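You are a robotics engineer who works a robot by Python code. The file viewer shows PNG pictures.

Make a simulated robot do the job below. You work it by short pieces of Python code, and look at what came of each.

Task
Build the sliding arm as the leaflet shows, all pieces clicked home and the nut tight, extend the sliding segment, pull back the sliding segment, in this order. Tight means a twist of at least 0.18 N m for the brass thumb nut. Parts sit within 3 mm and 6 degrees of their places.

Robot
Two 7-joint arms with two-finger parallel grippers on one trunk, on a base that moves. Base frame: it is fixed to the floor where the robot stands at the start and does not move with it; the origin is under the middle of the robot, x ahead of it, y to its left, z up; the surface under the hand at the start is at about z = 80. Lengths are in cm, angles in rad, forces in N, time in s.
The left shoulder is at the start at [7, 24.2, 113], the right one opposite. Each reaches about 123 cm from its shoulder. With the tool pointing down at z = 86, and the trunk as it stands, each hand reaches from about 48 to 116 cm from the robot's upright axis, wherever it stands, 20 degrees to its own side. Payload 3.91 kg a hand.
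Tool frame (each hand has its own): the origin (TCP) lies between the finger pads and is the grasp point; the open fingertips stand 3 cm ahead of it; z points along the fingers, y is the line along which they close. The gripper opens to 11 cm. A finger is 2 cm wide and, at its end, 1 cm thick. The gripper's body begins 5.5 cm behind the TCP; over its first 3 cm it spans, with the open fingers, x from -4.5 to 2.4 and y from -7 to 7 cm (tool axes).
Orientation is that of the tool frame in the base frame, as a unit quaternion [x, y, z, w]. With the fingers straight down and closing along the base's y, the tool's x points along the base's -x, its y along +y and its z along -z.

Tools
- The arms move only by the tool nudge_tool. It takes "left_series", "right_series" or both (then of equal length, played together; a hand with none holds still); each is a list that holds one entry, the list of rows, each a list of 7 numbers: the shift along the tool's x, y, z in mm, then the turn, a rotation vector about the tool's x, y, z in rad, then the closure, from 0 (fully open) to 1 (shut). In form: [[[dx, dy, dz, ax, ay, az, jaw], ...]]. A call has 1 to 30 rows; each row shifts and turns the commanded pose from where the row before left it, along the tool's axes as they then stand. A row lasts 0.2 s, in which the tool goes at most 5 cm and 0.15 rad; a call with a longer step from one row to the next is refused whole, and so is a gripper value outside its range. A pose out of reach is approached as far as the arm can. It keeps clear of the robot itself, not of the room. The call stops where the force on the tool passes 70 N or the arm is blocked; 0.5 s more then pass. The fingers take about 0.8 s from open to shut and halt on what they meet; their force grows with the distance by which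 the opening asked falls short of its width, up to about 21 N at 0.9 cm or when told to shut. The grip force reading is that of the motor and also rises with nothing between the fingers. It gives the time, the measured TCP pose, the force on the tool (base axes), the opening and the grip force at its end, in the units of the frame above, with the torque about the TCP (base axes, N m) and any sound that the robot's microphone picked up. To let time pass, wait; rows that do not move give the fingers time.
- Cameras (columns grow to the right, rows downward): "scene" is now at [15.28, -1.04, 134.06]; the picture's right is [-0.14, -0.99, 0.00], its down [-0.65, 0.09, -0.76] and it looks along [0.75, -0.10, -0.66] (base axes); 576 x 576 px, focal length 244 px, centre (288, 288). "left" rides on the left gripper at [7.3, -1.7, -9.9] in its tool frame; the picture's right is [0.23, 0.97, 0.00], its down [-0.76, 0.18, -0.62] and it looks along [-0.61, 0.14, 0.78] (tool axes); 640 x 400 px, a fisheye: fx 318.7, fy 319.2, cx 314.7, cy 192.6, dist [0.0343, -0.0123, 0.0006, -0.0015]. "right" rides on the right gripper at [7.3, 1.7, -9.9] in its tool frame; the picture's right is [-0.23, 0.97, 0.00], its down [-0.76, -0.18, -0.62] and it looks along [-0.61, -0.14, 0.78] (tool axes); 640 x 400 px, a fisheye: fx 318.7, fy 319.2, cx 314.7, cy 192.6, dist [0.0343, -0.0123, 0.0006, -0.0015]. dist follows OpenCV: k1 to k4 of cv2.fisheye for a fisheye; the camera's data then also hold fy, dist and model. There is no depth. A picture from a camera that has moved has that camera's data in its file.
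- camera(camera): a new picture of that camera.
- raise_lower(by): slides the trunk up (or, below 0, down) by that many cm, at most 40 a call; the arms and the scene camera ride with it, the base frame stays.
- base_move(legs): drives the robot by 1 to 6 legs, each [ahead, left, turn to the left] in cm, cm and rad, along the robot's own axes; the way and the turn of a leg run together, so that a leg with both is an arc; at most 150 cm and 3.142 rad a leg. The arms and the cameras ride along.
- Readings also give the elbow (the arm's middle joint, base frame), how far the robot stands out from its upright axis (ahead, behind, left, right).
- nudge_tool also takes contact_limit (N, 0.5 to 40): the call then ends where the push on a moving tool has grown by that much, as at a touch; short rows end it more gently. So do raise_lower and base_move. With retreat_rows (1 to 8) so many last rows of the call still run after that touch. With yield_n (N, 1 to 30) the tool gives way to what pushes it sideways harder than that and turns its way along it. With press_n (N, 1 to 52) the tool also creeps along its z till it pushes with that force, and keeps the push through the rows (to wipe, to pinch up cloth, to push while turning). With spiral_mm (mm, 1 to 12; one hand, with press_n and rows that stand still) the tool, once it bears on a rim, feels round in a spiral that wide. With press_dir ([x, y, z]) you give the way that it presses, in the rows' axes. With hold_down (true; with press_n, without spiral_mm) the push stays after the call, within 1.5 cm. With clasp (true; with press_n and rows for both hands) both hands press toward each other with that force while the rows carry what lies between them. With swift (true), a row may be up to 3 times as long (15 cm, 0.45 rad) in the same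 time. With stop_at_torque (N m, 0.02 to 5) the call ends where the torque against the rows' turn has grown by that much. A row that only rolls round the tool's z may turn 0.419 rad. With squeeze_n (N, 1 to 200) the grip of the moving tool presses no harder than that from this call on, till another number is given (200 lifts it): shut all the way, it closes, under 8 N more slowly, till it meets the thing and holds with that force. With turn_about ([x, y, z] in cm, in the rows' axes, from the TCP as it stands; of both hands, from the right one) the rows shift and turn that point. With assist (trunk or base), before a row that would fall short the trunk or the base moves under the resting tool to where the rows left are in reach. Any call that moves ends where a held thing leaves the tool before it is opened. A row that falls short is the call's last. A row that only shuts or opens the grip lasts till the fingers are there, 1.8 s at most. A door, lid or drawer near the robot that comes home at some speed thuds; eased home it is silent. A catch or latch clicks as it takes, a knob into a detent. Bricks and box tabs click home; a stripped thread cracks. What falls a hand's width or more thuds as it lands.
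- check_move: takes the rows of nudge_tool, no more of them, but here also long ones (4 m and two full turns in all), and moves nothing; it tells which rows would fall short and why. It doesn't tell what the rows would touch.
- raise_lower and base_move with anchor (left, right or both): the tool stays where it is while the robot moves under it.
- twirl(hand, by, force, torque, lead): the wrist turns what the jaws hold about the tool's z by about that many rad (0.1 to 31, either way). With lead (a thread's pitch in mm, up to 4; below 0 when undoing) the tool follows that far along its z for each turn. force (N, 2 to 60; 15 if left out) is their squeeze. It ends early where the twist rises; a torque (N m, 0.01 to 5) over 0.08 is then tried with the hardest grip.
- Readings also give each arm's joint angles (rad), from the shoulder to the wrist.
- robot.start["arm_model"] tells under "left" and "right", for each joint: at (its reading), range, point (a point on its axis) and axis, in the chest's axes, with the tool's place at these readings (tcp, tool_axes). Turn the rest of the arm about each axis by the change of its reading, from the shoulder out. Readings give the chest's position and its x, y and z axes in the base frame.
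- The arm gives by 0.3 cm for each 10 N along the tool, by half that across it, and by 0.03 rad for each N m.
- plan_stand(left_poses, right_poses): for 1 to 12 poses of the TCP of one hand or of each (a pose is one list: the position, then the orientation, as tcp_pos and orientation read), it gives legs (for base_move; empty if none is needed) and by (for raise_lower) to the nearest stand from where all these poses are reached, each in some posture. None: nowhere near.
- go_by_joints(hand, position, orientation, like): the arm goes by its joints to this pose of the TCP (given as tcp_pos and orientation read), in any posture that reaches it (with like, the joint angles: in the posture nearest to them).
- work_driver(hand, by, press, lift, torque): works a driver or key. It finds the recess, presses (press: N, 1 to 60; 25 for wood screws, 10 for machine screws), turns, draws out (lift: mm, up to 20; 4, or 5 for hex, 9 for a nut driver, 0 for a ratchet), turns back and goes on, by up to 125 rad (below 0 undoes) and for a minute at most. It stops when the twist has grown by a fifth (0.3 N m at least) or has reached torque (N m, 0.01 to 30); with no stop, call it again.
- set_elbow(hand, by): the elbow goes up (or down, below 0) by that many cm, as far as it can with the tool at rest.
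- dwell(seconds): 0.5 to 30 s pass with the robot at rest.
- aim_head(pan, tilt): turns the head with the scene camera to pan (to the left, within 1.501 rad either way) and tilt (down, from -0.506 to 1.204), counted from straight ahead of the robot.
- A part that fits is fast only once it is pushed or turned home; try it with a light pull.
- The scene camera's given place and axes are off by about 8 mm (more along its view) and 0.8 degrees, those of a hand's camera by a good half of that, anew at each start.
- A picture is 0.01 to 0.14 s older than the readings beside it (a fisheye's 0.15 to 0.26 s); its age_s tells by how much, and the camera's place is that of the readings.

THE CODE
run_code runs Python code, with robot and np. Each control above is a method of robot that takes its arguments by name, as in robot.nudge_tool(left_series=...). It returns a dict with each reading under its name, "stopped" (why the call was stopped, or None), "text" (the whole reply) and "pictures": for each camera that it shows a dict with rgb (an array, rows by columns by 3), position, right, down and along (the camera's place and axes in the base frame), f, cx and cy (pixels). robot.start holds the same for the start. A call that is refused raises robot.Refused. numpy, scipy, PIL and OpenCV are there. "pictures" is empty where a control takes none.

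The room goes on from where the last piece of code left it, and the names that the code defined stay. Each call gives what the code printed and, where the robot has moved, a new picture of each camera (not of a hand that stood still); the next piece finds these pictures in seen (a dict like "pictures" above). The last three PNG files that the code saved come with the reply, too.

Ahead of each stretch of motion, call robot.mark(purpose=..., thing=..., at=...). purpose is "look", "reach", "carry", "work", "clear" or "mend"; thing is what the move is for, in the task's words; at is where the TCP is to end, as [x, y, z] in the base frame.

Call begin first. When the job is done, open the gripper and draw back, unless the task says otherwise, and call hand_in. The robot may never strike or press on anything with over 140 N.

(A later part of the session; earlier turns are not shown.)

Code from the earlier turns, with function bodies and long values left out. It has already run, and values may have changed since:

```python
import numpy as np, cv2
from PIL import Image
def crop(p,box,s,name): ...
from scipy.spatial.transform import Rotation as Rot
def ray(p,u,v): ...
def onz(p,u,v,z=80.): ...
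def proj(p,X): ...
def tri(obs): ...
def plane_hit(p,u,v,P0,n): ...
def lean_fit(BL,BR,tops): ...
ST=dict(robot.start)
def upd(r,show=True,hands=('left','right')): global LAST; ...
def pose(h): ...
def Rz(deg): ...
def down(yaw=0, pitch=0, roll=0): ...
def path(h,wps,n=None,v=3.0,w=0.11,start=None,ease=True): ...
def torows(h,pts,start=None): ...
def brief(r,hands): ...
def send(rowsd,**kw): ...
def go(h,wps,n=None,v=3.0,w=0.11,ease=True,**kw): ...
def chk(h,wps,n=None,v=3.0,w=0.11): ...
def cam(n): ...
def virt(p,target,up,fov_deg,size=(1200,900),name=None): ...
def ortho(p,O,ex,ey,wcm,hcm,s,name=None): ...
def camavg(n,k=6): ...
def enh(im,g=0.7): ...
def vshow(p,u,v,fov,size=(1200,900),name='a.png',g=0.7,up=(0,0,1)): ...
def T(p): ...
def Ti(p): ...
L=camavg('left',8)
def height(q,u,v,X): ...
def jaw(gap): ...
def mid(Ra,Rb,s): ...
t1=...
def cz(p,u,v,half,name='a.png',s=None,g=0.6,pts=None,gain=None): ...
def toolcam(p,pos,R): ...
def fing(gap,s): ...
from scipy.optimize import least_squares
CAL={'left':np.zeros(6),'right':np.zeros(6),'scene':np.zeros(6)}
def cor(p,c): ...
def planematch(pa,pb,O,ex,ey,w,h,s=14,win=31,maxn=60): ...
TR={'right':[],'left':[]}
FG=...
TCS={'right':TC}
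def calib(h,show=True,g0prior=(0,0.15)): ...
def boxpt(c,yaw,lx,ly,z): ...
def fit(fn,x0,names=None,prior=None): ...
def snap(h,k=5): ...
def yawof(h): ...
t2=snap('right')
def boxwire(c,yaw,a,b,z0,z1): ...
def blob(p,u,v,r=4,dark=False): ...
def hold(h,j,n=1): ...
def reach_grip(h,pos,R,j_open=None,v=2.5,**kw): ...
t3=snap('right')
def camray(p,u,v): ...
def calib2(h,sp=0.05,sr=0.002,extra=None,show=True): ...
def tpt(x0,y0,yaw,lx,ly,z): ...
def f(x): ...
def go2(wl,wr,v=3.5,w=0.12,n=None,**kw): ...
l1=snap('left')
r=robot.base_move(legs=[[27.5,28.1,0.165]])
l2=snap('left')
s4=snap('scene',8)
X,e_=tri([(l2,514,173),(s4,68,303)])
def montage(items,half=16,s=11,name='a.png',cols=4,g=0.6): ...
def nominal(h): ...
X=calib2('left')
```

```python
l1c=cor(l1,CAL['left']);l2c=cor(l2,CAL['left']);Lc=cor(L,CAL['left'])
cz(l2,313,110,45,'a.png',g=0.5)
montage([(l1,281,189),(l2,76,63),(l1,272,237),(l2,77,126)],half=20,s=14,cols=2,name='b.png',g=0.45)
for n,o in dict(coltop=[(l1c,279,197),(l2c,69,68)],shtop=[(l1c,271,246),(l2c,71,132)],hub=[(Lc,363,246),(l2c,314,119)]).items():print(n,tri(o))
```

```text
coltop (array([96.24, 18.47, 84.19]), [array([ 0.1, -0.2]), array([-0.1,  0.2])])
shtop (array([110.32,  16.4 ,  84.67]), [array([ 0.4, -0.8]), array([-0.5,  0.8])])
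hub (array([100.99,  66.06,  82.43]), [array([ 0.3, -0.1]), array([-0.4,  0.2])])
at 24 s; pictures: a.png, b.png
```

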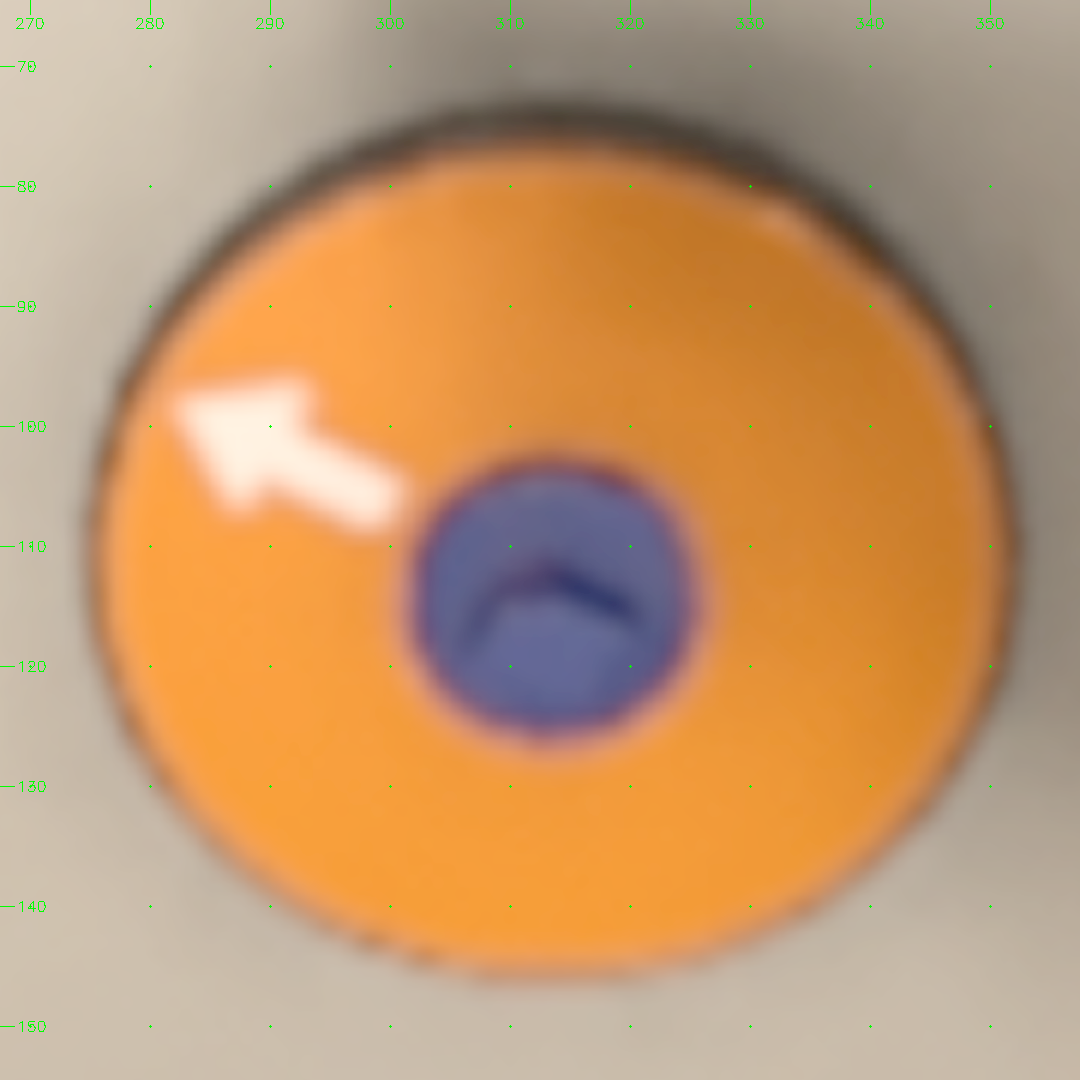

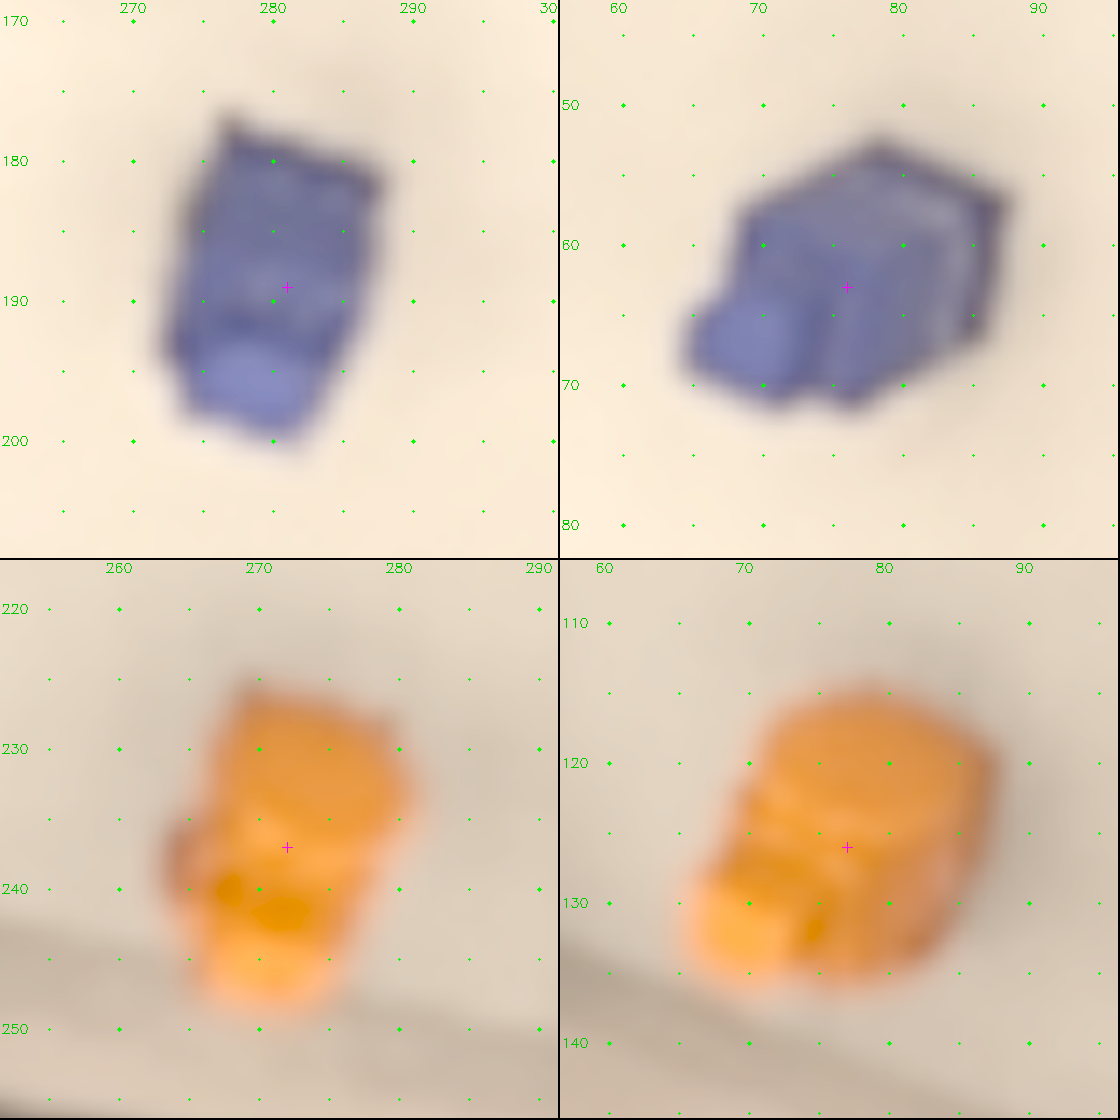

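```python
az=lambda d:float(np.degrees(np.arctan2(d[1],d[0])))
a_,b_=onz(l2c,281.3,97.8,82),onz(l2c,300.3,106.8,82);print('arrow',a_,b_,az(a_-b_))
c_=onz(l2c,313.7,114.2,82.7);print('hub',c_,az(a_-c_))
A,B=onz(l1c,276.5,176.5,80.1),onz(l1c,288,181.3,80.1);print(A,B,az(A-B),np.linalg.norm(A-B))
A,B,C=onz(l2c,78,52,80.1),onz(l2c,88,56.5,80.1),onz(l2c,85.5,66.8,80.1);print(A,B,C,az(A-B),az(C-B),np.linalg.norm(A-B),np.linalg.norm(C-B),(A+C)/2)
A,B=onz(l1c,268.5,225,80.1),onz(l1c,280,228,80.1);print('shoulder',A,B,az(A-B),np.linalg.norm(A-B))
# leaflet corners near the column, back wall
rr=snap('right');rrc=cor(rr,CAL['right'])
X,e_=tri([(l1c,214,247),(rrc,497,43)]);print('elbow leaflet top left',X,T(X),e_)
print('its foot',onz(l1c,277,81),'stand',onz(l2c,50,36),'slid foot',onz(l2c,33,42),onz(l2c,33,117))
for u,v in[(0,109),(385,250),(150,170)]: X=onz(l2c,u,v,80.1);print('back edge',X,T(X))
cz(l2,330,225,(90,50),'a.png')
```

```text
arrow [98.27 59.82 82.  ] [99.31 63.34 82.  ] -106.4560368487786
hub [99.93 65.86 82.7 ] -105.3465330906424
[94.18 17.58 80.1 ] [95.29 19.98 80.1 ] -114.8623806491558 2.648515944774494
[94.3  17.86 80.1 ] [95.18 20.38 80.1 ] [97.36 19.5  80.1 ] -109.20824106430389 -21.999686172303786 2.6722991766779627 2.352603935724507 [95.83 18.68 80.1 ]
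shoulder [108.35  15.32  80.1 ] [109.17  18.04  80.1 ] -106.66402096409946 2.839010233391715
elbow leaflet top left [ 87.27  11.76 106.21] [ 82.76  30.08 106.21] [array([-0.3, -0.5]), array([0.9, 0.3])]
its foot [73.67 17.89 80.  ] stand [90.91 10.24 80.  ] slid foot [92.06  4.7  80.  ] [110.41   0.26  80.  ]
back edge [109.   -12.71  80.1 ] [109.21  10.8   80.1 ]
back edge [133.57  91.46  80.1 ] [111.03 117.81  80.1 ]
back edge [120.16  32.94  80.1 ] [110.38  57.78  80.1 ]
at 24 s; pictures: a.png
```

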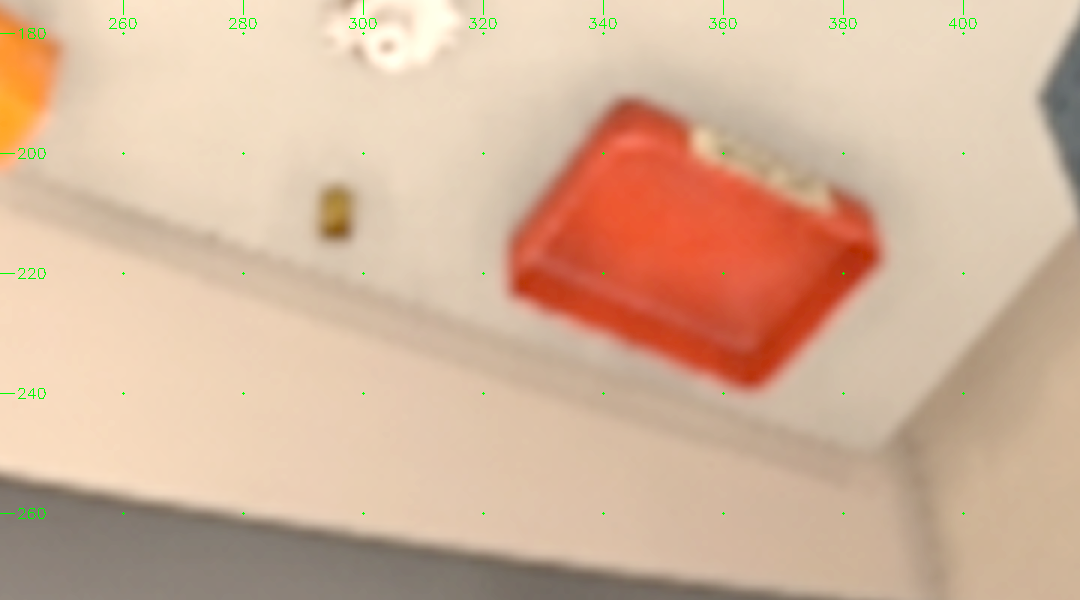

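```python
wps=[((92,40,113),down(-12),jaw(8)),((95.8,22,99),down(-21),jaw(5.5)),((95.8,18.8,90.5),down(-21),jaw(4.8))]
c=chk('left',wps,v=3.5)
if 'every row is in reach' in c['text']:
    robot.mark(purpose="reach",thing="short blue column",at=[95.8,18.7,83.7])
    r=go('left',wps,v=3.5);print(yawof('left'),ST['left_elbow'],ST['left_joint angles'])
    l3=snap('left');l3c=cor(l3,CAL['left'])
    cz(l3,*proj(l3c,(95.8,18.7,82.5)),55,'a.png',g=0.5)
    cz(l3,*proj(l3c,(110,16.4,82.5)),40,'b.png',g=0.6)
```

```text
19 left hand would fall short: row 8, 9, 10, 11, 12, 13, 14, 15, 16, 17, 18, 19 (row 8: joint 1, 2 at its end (1 is at the shoulder); short by 2.8 cm and 0.017 rad; another posture of the arm reaches the last pose; with assist the robot looks for a place from which the rows are in reach)
at 24 s; pictures: scene
```

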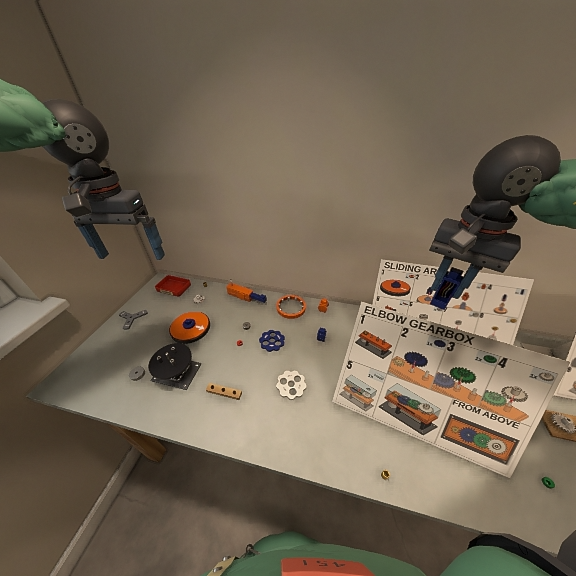

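```python
AM=robot.start['arm_model']
def fk(h,q,world=True):
    m=AM[h];Rm=np.eye(3);t=np.zeros(3);pts=[]
    for i in range(7):
        a=np.array(m['axis'][i]);a=a/np.linalg.norm(a);p=np.array(m['point'][i])
        pts.append(Rm@p+t)
        Ri=Rot.from_rotvec(a*(q[i]-m['at'][i])).as_matrix()
        t=Rm@(p-Ri@p)+t;Rm=Rm@Ri
    tcp=Rm@np.array(m['tcp'])+t;Rt_=Rm@np.array(m['tool_axes']).T
    pts=np.array(pts+[tcp])
    if world:
        C=np.array(ST['chest axes']).T;pts=pts@C.T+np.array(ST['chest position']);Rt_=C@Rt_
    return pts,Rot.from_matrix(Rt_)
for h in('left','right'):
    P,R=fk(h,ST[h+'_joint angles']);print(h,ST[h+'_joint angles'],P[-1],pose(h)[0],P[3],ST[h+'_elbow'],(R.inv()*pose(h)[1]).magnitude())
def ik(h,pos,R,q0,wq=0.02,elbz=None):
    lo,hi=np.array(AM[h]['range']).T
    def f(q):
        P,Rq=fk(h,q);r=np.r_[P[-1]-pos,(Rq.inv()*R).as_rotvec()*50,(q-q0)*wq]
        if elbz is not None: r=np.r_[r,(P[3][2]-elbz)*0.05]
        return r
    s=least_squares(f,np.clip(q0,lo+0.01,hi-0.01),bounds=(lo,hi));P,_=fk(h,s.x)
    return s.x,np.abs(s.fun[:6]).max(),P
goals=dict(pre=((92,40,115),-12),col=((95.8,18.7,84),-21),sh=((110,16.4,84),-17),hub=((100,65.9,87),-16),arm=((116,52,84),-20),top=((100,66,104),-16),wL=((81.7,76.5,83),0),wS=((101,45.5,83),-10))
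for q0 in([1.7,0.6,1.6,1.6,1.6,-1.5,1.2],[1.7,0.6,1.6,1.6,-1.5,1.5,-1.9]):
    for n,(p,y) in goals.items():
        q,err,P=ik('left',np.array(p),down(y),np.array(q0),elbz=135);print(n,q,round(err,2),'elbow',P[3],T(P[3]))
    print()
```

```text
left [-0.595, 2.367, 0.684, 2.112, 2.098, -1.192, 0.759] [ 84.45  62.9  124.48] [ 85.14  63.25 123.85] [ 48.5   93.77 159.94] [48.62, 94.25, 159.88] 0.00853327285549693
right [1.665, 1.44, -1.349, 2.44, -1.33, 1.759, -1.335] [ 77.21  -0.85 121.19] [ 78.01  -0.57 120.88] [ 54.9  -44.55 129.64] [55.14, -44.19, 129.97] 0.008950862837918086
pre [ 2.3  -0.4   2.57  1.67  0.93  1.2   2.05] 27.91 elbow [ 71.42  41.21 159.49] [ 61.01  55.48 159.49]
col [ 1.21 -0.4   2.57  0.03  0.56  1.38  3.  ] 24.23 elbow [ 77.84  42.32 107.28] [ 67.04  57.93 107.28]
sh [ 1.27 -0.4   2.57  0.03  0.59  1.34  3.  ] 13.57 elbow [ 78.95  42.48 109.98] [ 68.09  58.32 109.98]
hub [ 1.89 -0.4   2.57  1.61  1.18  0.78  1.84] 4.06 elbow [ 80.54  42.64 141.13] [ 69.61  58.82 141.13]
arm [ 1.67 -0.4   2.57  0.96  0.83  0.95  2.39] 4.51 elbow [ 82.2   42.92 130.08] [ 71.17  59.45 130.08]
top [ 2.15 -0.4   2.57  1.68  0.99  0.92  1.92] 5.26 elbow [ 75.74  41.88 153.  ] [ 65.08  57.05 153.  ]
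wL [ 1.85 -0.4   2.49  2.    1.66  0.74  1.48] 0.01 elbow [ 81.08  42.94 139.12] [ 70.07  59.23 139.12]
wS [ 1.68 -0.4   2.57  1.17  1.    0.93  2.34] 13.75 elbow [ 82.18  42.92 130.48] [ 71.15  59.44 130.48]

pre [ 2.3  -0.4   2.57  1.67 -2.21 -1.2  -1.09] 27.91 elbow [ 71.42  41.21 159.5 ] [ 61.    55.48 159.5 ]
col [ 1.21 -0.4   2.57  0.03 -2.59 -1.38 -0.14] 24.24 elbow [ 77.84  42.32 107.29] [ 67.04  57.93 107.29]
sh [ 1.27 -0.4   2.57  0.03 -2.57 -1.34 -0.08] 13.57 elbow [ 78.96  42.48 110.  ] [ 68.09  58.32 110.  ]
hub [ 1.89 -0.4   2.57  1.61 -1.96 -0.78 -1.31] 4.06 elbow [ 80.54  42.64 141.14] [ 69.61  58.82 141.14]
arm [ 1.67 -0.4   2.57  0.96 -2.31 -0.95 -0.75] 4.51 elbow [ 82.2   42.92 130.09] [ 71.17  59.44 130.09]
top [ 2.15 -0.4   2.57  1.68 -2.15 -0.92 -1.22] 5.26 elbow [ 75.74  41.88 153.01] [ 65.08  57.05 153.01]
wL [ 1.85 -0.4   2.49  2.   -1.48 -0.74 -1.66] 0.01 elbow [ 81.08  42.94 139.13] [ 70.07  59.23 139.13]
wS [ 1.68 -0.4   2.57  1.17 -2.14 -0.93 -0.8 ] 13.75 elbow [ 82.18  42.92 130.49] [ 71.15  59.44 130.49]
at 24 s; pictures: none, as the robot has not moved
```

```python
for q0 in([1.7,0.6,-1.6,1.6,1.6,-1.5,1.2],[1.7,0.6,-1.6,1.6,-1.5,1.5,-1.9]):
    for n,(p,y) in goals.items():
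        q,err,P=ik('left',np.array(p),down(y),np.array(q0),elbz=140);print(n,q,round(err,2),'elbow',P[3],T(P[3]))
    print()
print(robot.set_elbow.__doc__ if hasattr(robot.set_elbow,'__doc__') else '')
```

```text
pre [ 1.83  0.53 -1.76  1.95  1.76 -1.44  1.02] 0.0 elbow [ 72.01  85.5  140.  ] [ 52.14  98.87 140.  ]
col [ 1.85 -0.19 -2.44  1.55  2.03 -0.7   0.88] 0.0 elbow [ 81.91  49.44 139.98] [ 69.49  65.76 139.98]
sh [ 1.77 -0.33 -2.57  1.1   2.43 -0.82  0.52] 0.01 elbow [ 81.78  42.81 134.84] [ 70.78  59.25 134.84]
hub [ 1.89  0.56 -2.51  1.68  1.84 -0.8   0.45] 0.0 elbow [ 70.37  87.64 139.99] [ 50.08 100.62 139.99]
arm [ 1.76  0.14 -2.57  1.19  2.28 -0.82  0.16] 0.01 elbow [ 81.23  68.   135.28] [ 64.88  83.74 135.28]
top [ 1.91  0.77 -2.14  1.77  1.76 -1.21  0.46] 0.0 elbow [ 62.98  95.1  139.99] [ 41.28 106.34 139.99]
wL [ 1.9   0.95 -2.57  2.    1.44 -0.83  0.85] 0.0 elbow [ 54.72 101.59 135.89] [ 31.82 110.92 135.89]
wS [ 1.85  0.19 -2.54  1.63  1.94 -0.68  0.79] 0.0 elbow [ 79.72  70.2  139.98] [ 62.93  85.57 139.98]

pre [ 1.83  0.53 -1.76  1.95 -1.38  1.44 -2.12] 0.0 elbow [ 72.01  85.49 140.  ] [ 52.15  98.87 140.  ]
col [ 1.85 -0.19 -2.44  1.55 -1.11  0.7  -2.26] 0.0 elbow [ 81.91  49.44 139.98] [ 69.5   65.75 139.98]
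sh [ 1.77 -0.33 -2.57  1.1  -0.71  0.82 -2.62] 0.01 elbow [ 81.78  42.81 134.83] [ 70.78  59.25 134.83]
hub [ 1.89  0.56 -2.51  1.68 -1.3   0.8  -2.69] 0.0 elbow [ 70.37  87.64 139.99] [ 50.08 100.62 139.99]
arm [ 1.76  0.14 -2.57  1.19 -0.86  0.82 -2.99] 0.01 elbow [ 81.23  68.   135.28] [ 64.88  83.74 135.28]
top [ 1.91  0.77 -2.14  1.77 -1.38  1.21 -2.68] 0.0 elbow [ 62.99  95.1  139.99] [ 41.28 106.34 139.99]
wL [ 1.9   0.95 -2.57  2.   -1.7   0.83 -2.29] 0.01 elbow [ 54.72 101.59 135.88] [ 31.82 110.92 135.88]
wS [ 1.85  0.19 -2.54  1.63 -1.2   0.68 -2.35] 0.0 elbow [ 79.72  70.2  139.98] [ 62.93  85.57 139.98]

None
at 24 s; pictures: none, as the robot has not moved
```

```python
qa=np.array(ST['left_joint angles'])
qb,err,P=ik('left',np.array([93,36,116.]),down(-14),np.array([1.83,0.53,-1.76,1.95,1.76,-1.44,1.02]),elbz=142);print(qb,err)
for s_ in np.linspace(0,1,11):
    P,R=fk('left',qa+(qb-qa)*s_);print(round(s_,1),'elbow',T(P[3]),'wrist',T(P[5]),'tcp',T(P[-1]),'z',R.apply([0,0,1]))
robot.mark(purpose="look",thing="wall beside the left elbow",at=[float(v) for v in pose('left')[0]])
r=robot.aim_head(pan=1.0,tilt=0.55);upd(r,False);print(list(r['pictures']),ST['head pan, tilt'])
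```

```text
[ 1.87  0.45 -1.78  1.9   1.8  -1.41  1.  ] 8.881284543349466e-07
0.0 elbow [ 27.41 101.95 159.94] wrist [ 68.96  79.4  143.48] tcp [ 69.11  79.45 124.48] z [ 0.01  0.   -1.  ]
0.1 elbow [ 14.62 105.04 157.16] wrist [ 61.87  92.49 146.4 ] tcp [ 63.81  92.12 127.5 ] z [ 0.1  -0.04 -0.99]
0.2 elbow [  4.95 107.41 150.08] wrist [ 54.51 102.45 145.12] tcp [ 58.16 100.64 126.56] z [ 0.17 -0.13 -0.98]
0.3 elbow [  0.01 109.36 140.32] wrist [ 50.06 108.61 140.14] tcp [ 55.2  104.59 122.29] z [ 0.22 -0.26 -0.94]
0.4 elbow [  0.55 110.97 130.07] wrist [ 50.48 110.58 133.6 ] tcp [ 56.52 103.97 116.83] z [ 0.24 -0.41 -0.88]
0.5 elbow [  6.28 112.1  121.59] wrist [ 55.75 108.18 128.17] tcp [ 61.69  99.13 112.55] z [ 0.2  -0.53 -0.82]
0.6 elbow [ 15.98 112.37 116.77] wrist [ 64.02 101.56 125.79] tcp [ 68.73  90.82 110.84] z [ 0.12 -0.61 -0.79]
0.7 elbow [ 27.72 111.27 116.72] wrist [ 72.54  91.35 126.77] tcp [ 75.26  80.31 111.54] z [ 0.02 -0.6  -0.8 ]
0.8 elbow [ 39.35 108.32 121.58] wrist [ 78.96  78.84 129.86] tcp [ 79.72  69.45 113.35] z [-0.07 -0.49 -0.87]
0.9 elbow [ 48.87 103.14 130.52] wrist [ 82.32  65.98 133.08] tcp [ 82.    60.37 114.93] z [-0.08 -0.29 -0.96]
1.0 elbow [ 54.81  95.62 142.  ] wrist [ 83.19  54.98 135.  ] tcp [ 83.2   54.99 116.  ] z [ 0.  0. -1.]
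[] [0.998, 0.548]
at 25 s; pictures: scene
```

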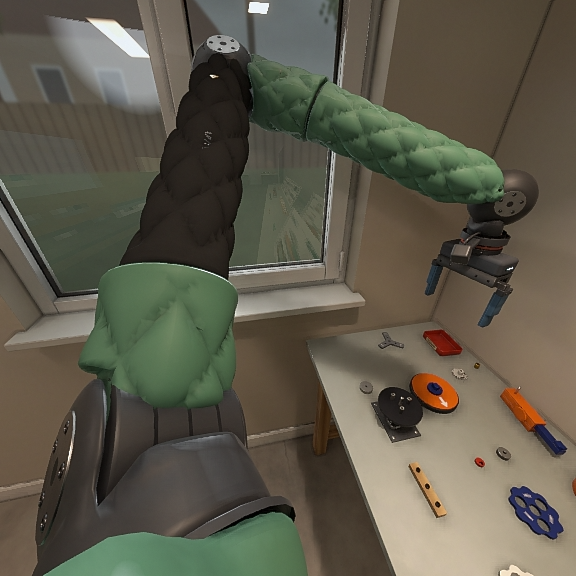

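```python
s5=seen['scene']
crop(enh(l1['rgb']),(540,120,640,300),6,'a.png');crop(enh(l2['rgb']),(480,120,640,300),6,'b.png')
for n,o in dict(sill=[(l1c,607,238),(l2c,514,173)],sill2=[(Lc,531,300),(l2c,514,173)],sill3=[(s5,365,300),(l2c,514,173)],inner=[(Lc,578,305),(l2c,574,199)],inner2=[(s5,345,281),(l2c,574,199)]).items():
    X,e_=tri(o);print(n,T(X),e_)
for u,v in[(20,497),(300,436)]:print('floor line',T(onz(s5,u,v,0)))
```

```text
sill [ 72.94 117.16  95.45] [array([ 0., -0.]), array([-0.1,  0.1])]
sill2 [ 72.79 116.21  96.27] [array([ 0.6, -0.1]), array([-0.7,  0.2])]
sill3 [ 72.86 117.87  95.45] [array([0.7, 1.1]), array([2.7, 1.2])]
inner [ 70.34 134.28  96.72] [array([-0.5,  0. ]), array([ 0.5, -0.1])]
inner2 [ 70.31 132.97  96.98] [array([-0.2, -0.9]), array([-1.6, -1.5])]
floor line [-94.22 121.36   0.  ]
floor line [ 48.64 120.61   0.  ]
at 25 s; pictures: a.png, b.png
```

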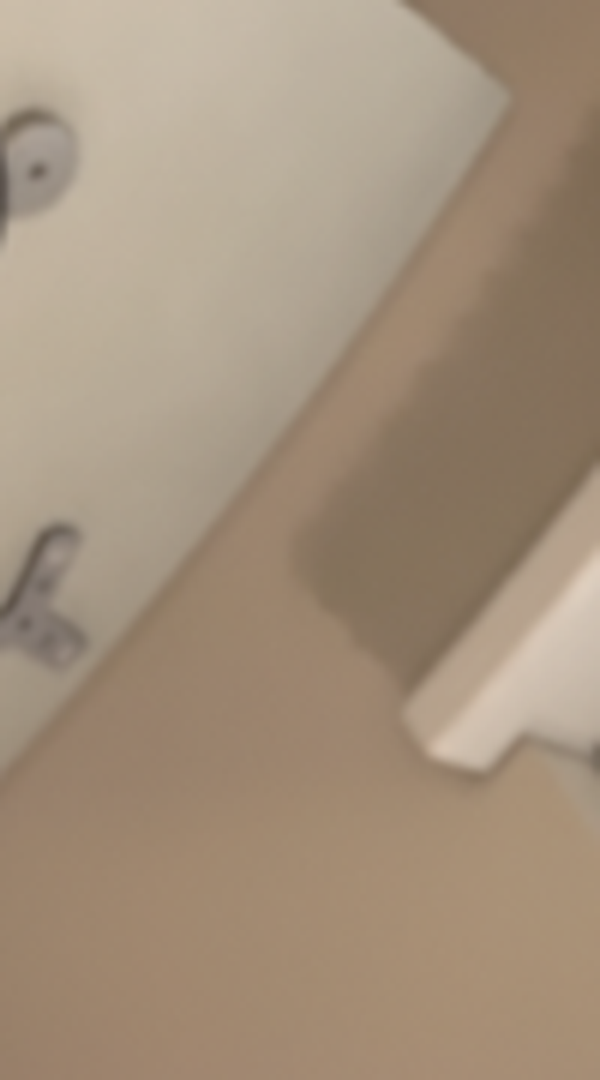

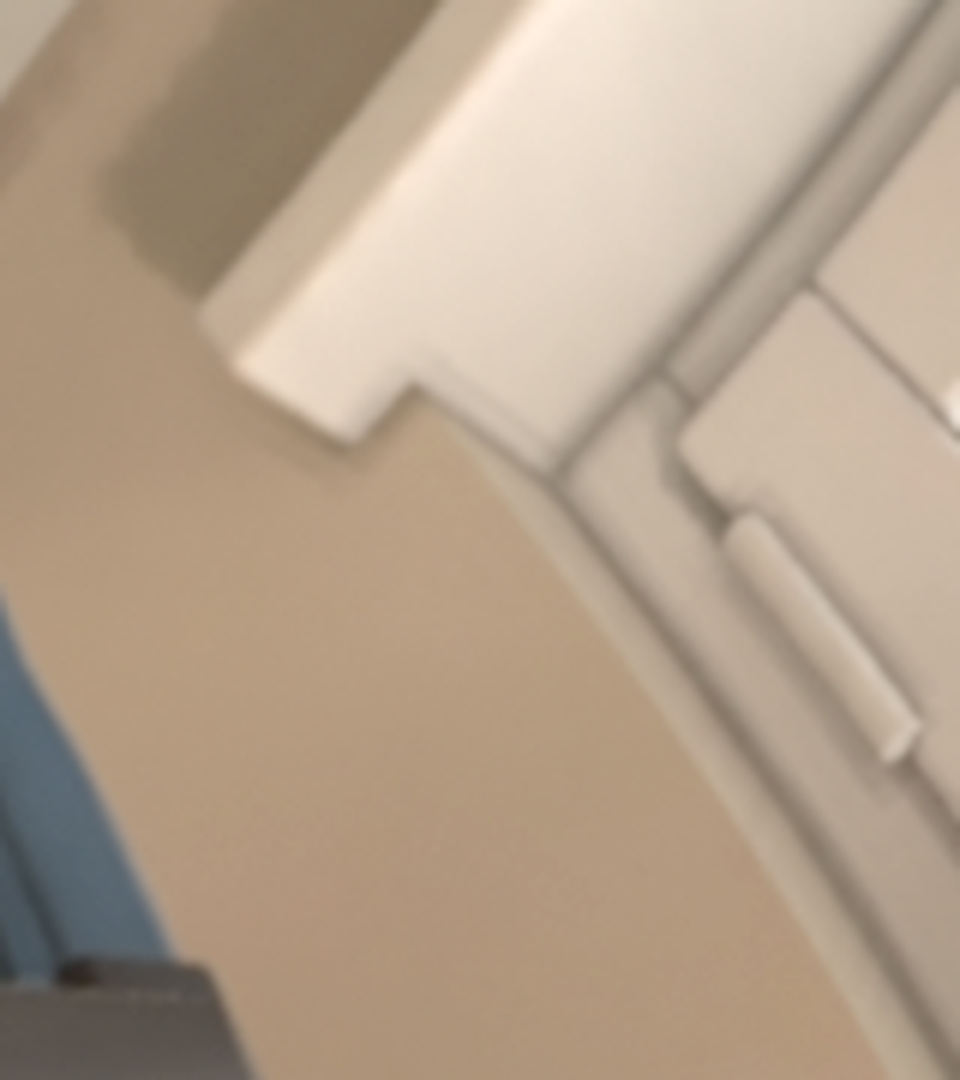

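```python
robot.mark(purpose="reach",thing="short blue column",at=[95.8,18.7,83.7])
r=robot.aim_head(pan=0.1,tilt=0.7);upd(r,False)
try:
    r=robot.go_by_joints(hand='left',position=[93,36,116.],orientation=[float(v) for v in down(-14).as_quat()],like=[float(v) for v in qb]);upd(r,False);brief(r,['left'])
    print(ST['left_joint angles'],ST['left_elbow'])
    wps=[((95.6,23,101),down(-21),jaw(6)),((95.8,18.8,90.5),down(-21),jaw(4.8))]
    rows=torows('left',path('left',wps,v=3.5));print(robot.check_move(left_series=[rows])['text'])
except robot.Refused as ex: print('refused',ex)
```

```text
refused it found no way there; nothing moved
at 27 s; pictures: scene
```

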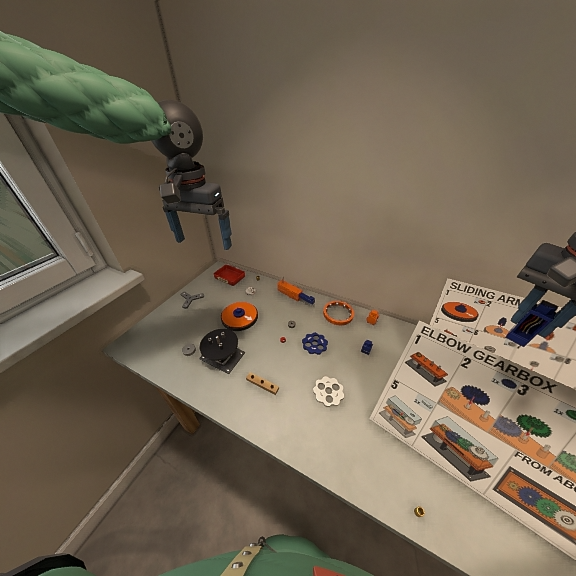

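```python
qa=np.array(ST['left_joint angles']);pa=fk('left',qa)[0][-1]
def jpath(h,qa,qb,n=15):
    Ps=np.array([fk(h,qa+(qb-qa)*s_)[0] for s_ in np.linspace(0,1,n)]);t=Ps[:,-1];a,b=t[0],t[-1]
    u=np.clip((t-a)@(b-a)/((b-a)@(b-a)),0,1);dev=np.linalg.norm(t-(a+u[:,None]*(b-a)),axis=1).max()
    return dev,min(a[2],b[2])-t[:,2].min(),max(T(p)[1] for p in Ps[:,3]),Ps[:,3,2].min(),t[:,2].min()
out=[]
for tgt in [(93,36,116),(90,45,112),(88,55,112),(85,63,115),(80,50,112),(75,45,112),(70,55,112),(92,62,110),(85,40,108),(95,45,106)]:
    for ez in (112,120,128,136,146):
        q,err,P=ik('left',np.array(tgt,float),down(-12),np.array([1.6,0.7,-1.5,1.95,1.76,-1.44,1.02]),wq=0.002,elbz=ez)
        if err<0.05: out.append((tgt,ez,q,jpath('left',qa,q)))
for o in sorted(out,key=lambda o:o[3][0])[:30]: print(o[0],o[1],o[2],np.round(o[3],1))
```

```text
(75, 45, 112) 146 [ 2.02  0.69 -1.98  2.36  1.75 -1.25  1.21] [ 25.3   0.  113.  121.4 112. ]
(70, 55, 112) 112 [ 1.05  0.89 -0.91  2.48  1.55 -1.96  1.12] [ 25.7   1.9 111.8 111.3 110.1]
(70, 55, 112) 120 [ 1.28  0.97 -1.17  2.48  1.59 -1.79  1.12] [ 25.9   1.3 112.5 117.5 110.7]
(75, 45, 112) 136 [ 1.77  0.74 -1.71  2.36  1.67 -1.46  1.24] [ 26.1   0.7 112.8 119.6 111.3]
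(70, 55, 112) 128 [ 1.55  1.01 -1.47  2.48  1.63 -1.63  1.11] [ 26.2   0.8 113.1 121.9 111.2]
(75, 45, 112) 128 [ 1.56  0.74 -1.49  2.36  1.62 -1.63  1.25] [ 26.4   1.8 112.4 117.3 110.2]
(70, 55, 112) 146 [ 2.16  0.92 -2.14  2.48  1.73 -1.25  1.07] [ 26.4   0.1 113.4 125.7 111.9]
(70, 55, 112) 136 [ 1.84  1.   -1.78  2.48  1.67 -1.46  1.1 ] [ 26.6   0.4 113.4 124.5 111.6]
(75, 45, 112) 120 [ 1.35  0.71 -1.27  2.36  1.57 -1.79  1.26] [ 26.8   2.9 112.  113.3 109.1]
(80, 50, 112) 146 [ 2.05  0.75 -2.04  2.26  1.76 -1.25  1.04] [ 27.1   0.6 113.2 122.6 111.4]
(85, 40, 108) 146 [ 1.98  0.5  -2.04  2.12  1.76 -1.17  1.13] [ 27.1   0.  112.5 118.  108. ]
(75, 45, 112) 112 [ 1.16  0.65 -1.07  2.36  1.51 -1.97  1.25] [ 27.5   4.1 111.5 108.2 107.9]
(80, 50, 112) 136 [ 1.78  0.81 -1.74  2.26  1.68 -1.46  1.07] [ 27.7   1.4 113.  121.  110.6]
(80, 50, 112) 128 [ 1.56  0.82 -1.49  2.26  1.61 -1.63  1.08] [ 27.9   2.1 112.7 118.6 109.9]
(80, 50, 112) 120 [ 1.34  0.79 -1.24  2.26  1.55 -1.79  1.08] [ 28.2   2.8 112.1 114.7 109.2]
(85, 40, 108) 136 [ 1.75  0.57 -1.79  2.12  1.64 -1.38  1.16] [ 28.3   0.9 112.3 116.6 107.1]
(80, 50, 112) 112 [ 1.14  0.72 -1.01  2.26  1.48 -1.97  1.07] [ 28.6   3.8 111.5 109.3 108.2]
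(90, 45, 112) 146 [ 1.99  0.58 -2.01  2.02  1.82 -1.25  0.96] [ 28.7   2.3 112.8 119.5 109.7]
(93, 36, 116) 146 [ 1.95  0.43 -1.88  1.9   1.86 -1.33  1.01] [ 28.8   4.6 112.4 116.9 111.4]
(85, 40, 108) 128 [ 1.57  0.59 -1.59  2.12  1.56 -1.55  1.16] [ 28.9   2.2 112.  114.2 105.8]
(90, 45, 112) 136 [ 1.76  0.64 -1.73  2.02  1.69 -1.46  1.  ] [ 29.6   3.2 112.6 117.9 108.8]
(85, 40, 108) 120 [ 1.38  0.58 -1.39  2.12  1.48 -1.72  1.15] [ 29.6   3.5 111.7 110.8 104.5]
(88, 55, 112) 146 [ 2.06  0.76 -2.1   2.09  1.8  -1.25  0.84] [ 29.6   2.5 113.2 122.6 109.5]
(93, 36, 116) 136 [ 1.73  0.47 -1.63  1.9   1.72 -1.54  1.06] [ 29.9   6.  112.1 114.9 110. ]
(90, 45, 112) 128 [ 1.56  0.65 -1.5   2.02  1.59 -1.63  1.01] [ 30.    4.1 112.2 115.4 107.9]
(85, 63, 115) 112 [ 1.09  0.87 -0.85  2.13  1.48 -2.01  0.77] [ 30.    3.1 111.9 112.2 111.9]
(88, 55, 112) 136 [ 1.79  0.83 -1.77  2.09  1.68 -1.46  0.87] [ 30.1   2.7 113.  121.3 109.3]
(85, 63, 115) 120 [ 1.28  0.95 -1.09  2.13  1.55 -1.86  0.78] [ 30.2   2.8 112.5 117.3 112.2]
(95, 45, 106) 146 [ 1.98  0.49 -2.14  1.9   1.82 -1.12  0.89] [ 30.4   1.5 112.5 117.6 104.5]
(85, 63, 115) 146 [ 2.16  0.92 -2.16  2.13  1.82 -1.31  0.72] [ 30.4   3.5 113.4 125.6 111.5]
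at 27 s; pictures: none, as the robot has not moved
```

```python
out=[]
for x_ in (62,70,78,86):
  for y_ in (66,72,78,84):
    for ez in (116,126,136):
        tgt=(x_,y_,112)
        q,err,P=ik('left',np.array(tgt,float),down(-5),np.array([1.6,1.0,-1.5,1.95,1.76,-1.44,0.8]),wq=0.002,elbz=ez)
        if err<0.05:
            jp=jpath('left',qa,q)
            if jp[0]<23: out.append((tgt,ez,q,jp,np.linalg.norm(np.array(tgt)-[95,22,101])))
for o in sorted(out,key=lambda o:o[4])[:40]: print(o[0],o[1],o[2],np.round(o[3],1),round(o[4]))
```

```text
(70, 66, 112) 116 [ 0.94  1.15 -0.79  2.45  1.56 -1.88  0.96] [ 20.3   0.3 112.3 116.  111.7] 52
(70, 66, 112) 126 [ 1.42  1.25 -1.33  2.45  1.62 -1.67  0.95] [ 22.2   0.3 113.4 124.8 111.7] 52
(78, 72, 112) 116 [ 0.96  1.14 -0.79  2.24  1.51 -1.88  0.76] [ 20.5   0.4 112.3 116.  111.6] 54
(78, 72, 112) 126 [ 1.43  1.24 -1.34  2.24  1.59 -1.67  0.76] [ 22.4   0.5 113.4 124.7 111.5] 54
(70, 72, 112) 116 [ 0.75  1.24 -0.58  2.4   1.55 -1.88  0.8 ] [ 16.1   0.  112.  116.  112. ] 57
(70, 72, 112) 126 [ 1.34  1.36 -1.25  2.4   1.61 -1.67  0.8 ] [ 18.8   0.  113.2 125.9 112. ] 57
(70, 72, 112) 136 [ 2.22  1.33 -2.21  2.4   1.67 -1.46  0.78] [ 21.9   1.  112.7 128.3 111. ] 57
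(86, 78, 112) 116 [ 1.01  1.1  -0.83  2.02  1.45 -1.89  0.57] [ 23.    0.6 112.3 116.  111.4] 58
(78, 78, 112) 116 [ 0.84  1.21 -0.66  2.19  1.49 -1.88  0.62] [ 17.    0.  112.2 116.  112. ] 60
(78, 78, 112) 126 [ 1.38  1.32 -1.3   2.19  1.59 -1.67  0.63] [ 19.5   0.3 113.4 125.5 111.7] 60
(78, 78, 112) 136 [ 2.13  1.29 -2.14  2.19  1.68 -1.46  0.61] [ 21.6   1.7 113.  128.2 110.3] 60
(70, 78, 112) 116 [ 0.51  1.29 -0.32  2.35  1.54 -1.88  0.65] [ 12.6   0.  111.5 116.  112. ] 62
(70, 78, 112) 126 [ 1.16  1.45 -1.07  2.35  1.61 -1.67  0.65] [ 15.6   0.  112.5 126.  112. ] 62
(70, 78, 112) 136 [ 2.55  1.39 -2.55  2.35  1.67 -1.46  0.63] [ 20.2   1.6 112.  127.7 110.4] 62
(86, 84, 112) 116 [ 0.94  1.15 -0.74  1.96  1.43 -1.89  0.45] [ 20.5   0.2 112.3 116.  111.8] 64
(86, 84, 112) 126 [ 1.42  1.25 -1.34  1.96  1.56 -1.67  0.47] [ 22.2   0.7 113.4 124.8 111.3] 64
(78, 84, 112) 116 [ 0.7   1.25 -0.51  2.13  1.48 -1.88  0.49] [ 14.7   0.  112.  116.  112. ] 65
(78, 84, 112) 126 [ 1.31  1.39 -1.23  2.13  1.58 -1.67  0.5 ] [ 17.3   0.  113.1 126.  112. ] 65
(78, 84, 112) 136 [ 2.28  1.34 -2.3   2.13  1.68 -1.46  0.48] [ 20.    2.1 112.6 128.2 109.9] 65
(62, 78, 112) 116 [ 2.69  1.67 -2.57  2.49  1.61 -1.71  0.64] [ 22.1   0.8 110.2 122.2 111.2] 66
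(62, 78, 112) 126 [ 2.37  1.64 -2.27  2.49  1.62 -1.67  0.63] [ 20.6   0.3 110.3 125.  111.7] 66
(62, 78, 112) 136 [ 0.37  1.73 -0.37  2.49  1.67 -1.46  0.62] [  8.9   0.  109.6 136.  112. ] 66
(70, 84, 112) 116 [ 0.25  1.32 -0.05  2.27  1.52 -1.88  0.5 ] [ 10.1   0.  111.1 116.  112. ] 68
(70, 84, 112) 126 [ 0.63  1.51 -0.54  2.27  1.6  -1.67  0.5 ] [ 11.5   0.  111.6 126.  112. ] 68
(70, 84, 112) 136 [ 2.6   1.52 -2.57  2.27  1.63 -1.57  0.5 ] [ 19.7   1.5 111.5 126.  110.5] 68
(62, 84, 112) 126 [ 1.93  1.71 -1.83  2.41  1.61 -1.67  0.47] [ 17.9   0.  108.7 126.  112. ] 71
(62, 84, 112) 136 [ 0.75  1.77 -0.76  2.41  1.67 -1.46  0.46] [ 10.9   0.  108.  136.  112. ] 71
at 27 s; pictures: none, as the robot has not moved
```

```python
tgt=np.array([76,76,112.])
qb,err,P=ik('left',tgt,down(-8),np.array([1.2,1.25,-1.1,2.2,1.55,-1.75,0.7]),wq=0.002,elbz=122);print(qb,jpath('left',qa,qb))
try:
    r=robot.go_by_joints(hand='left',position=[float(v) for v in tgt],orientation=[float(v) for v in down(-8).as_quat()],like=[float(v) for v in qb]);upd(r,False);brief(r,['left'])
    print(ST['left_joint angles'],ST['left_elbow'])
    l3=snap('left')
    wps=[((89,43,107),down(-15),jaw(8)),((95.6,23,99),down(-21),jaw(5.5)),((95.8,18.8,90.5),down(-21),jaw(4.8))]
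    rows=torows('left',path('left',wps,v=3.5));print(len(rows),robot.check_move(left_series=[rows])['text'])
except robot.Refused as ex: print('refused',ex)
```

```text
[ 1.1   1.29 -0.98  2.25  1.56 -1.75  0.63] (np.float64(18.05126271742588), np.float64(0.012286507231465293), np.float64(113.08471868303836), np.float64(122.00002179759505), np.float64(111.9877134836893))
t=34.6 stopped=None
 left: pos [75.97, 76.03, 111.99] q [0.068, 0.998, 0.0, -0.001] F [0.0, 0.1, 0.5] T [0.04, -0.01, 0.02] gap 11.02 gf 0.0
[1.091, 1.297, -0.963, 2.269, 1.559, -1.758, 0.646] [37.83, 107.61, 121.85]
22 every row is in reach
at 35 s; pictures: scene, left
```

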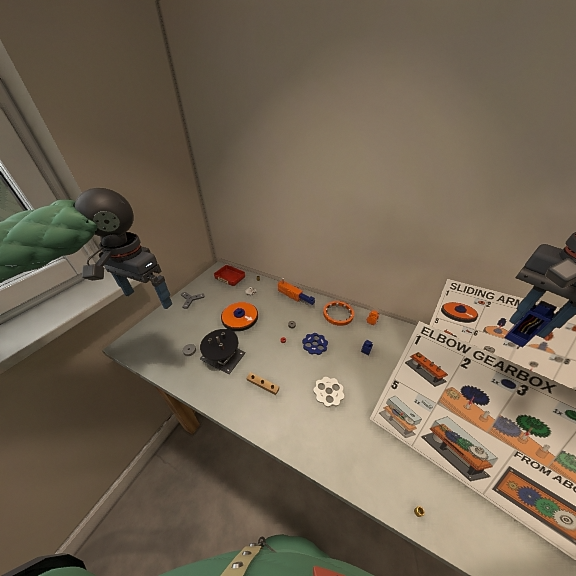

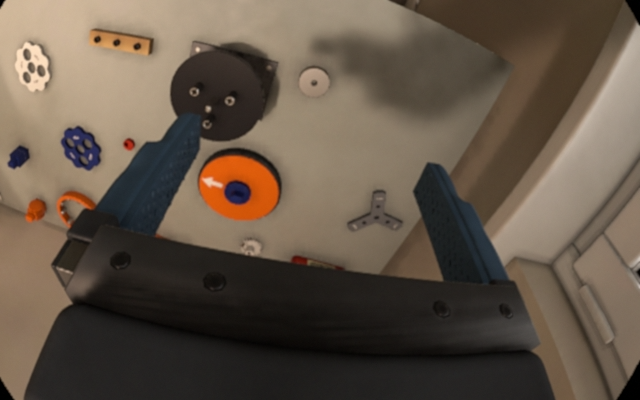

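```python
r=go('left',wps,v=3.5);print(yawof('left'),ST['left_elbow'],ST['left_joint angles'])
l4=snap('left');l4c=cor(l4,CAL['left'])
cz(l4,*proj(l4c,(95.8,18.7,82.5)),50,'a.png',g=0.5)
cz(l4,*proj(l4c,(110,16.4,82.5)),40,'b.png',g=0.6)
```

```text
t=40.5 stopped=None
 left: pos [95.69, 18.73, 90.62] q [0.184, 0.983, 0.002, 0.001] F [0.1, 0.1, 0.9] T [-0.02, -0.01, 0.0] gap 4.82 gf 0.1
  | left joints allow a turn about the tool's z of: [4.014, -2.269]
(np.float64(-21.2), array([0.15, 0.2 ])) [78.45, 66.52, 108.98] [1.201, 0.145, -1.478, 1.635, 1.194, -1.623, 0.941]
at 41 s; pictures: scene, left, a.png, b.png
```

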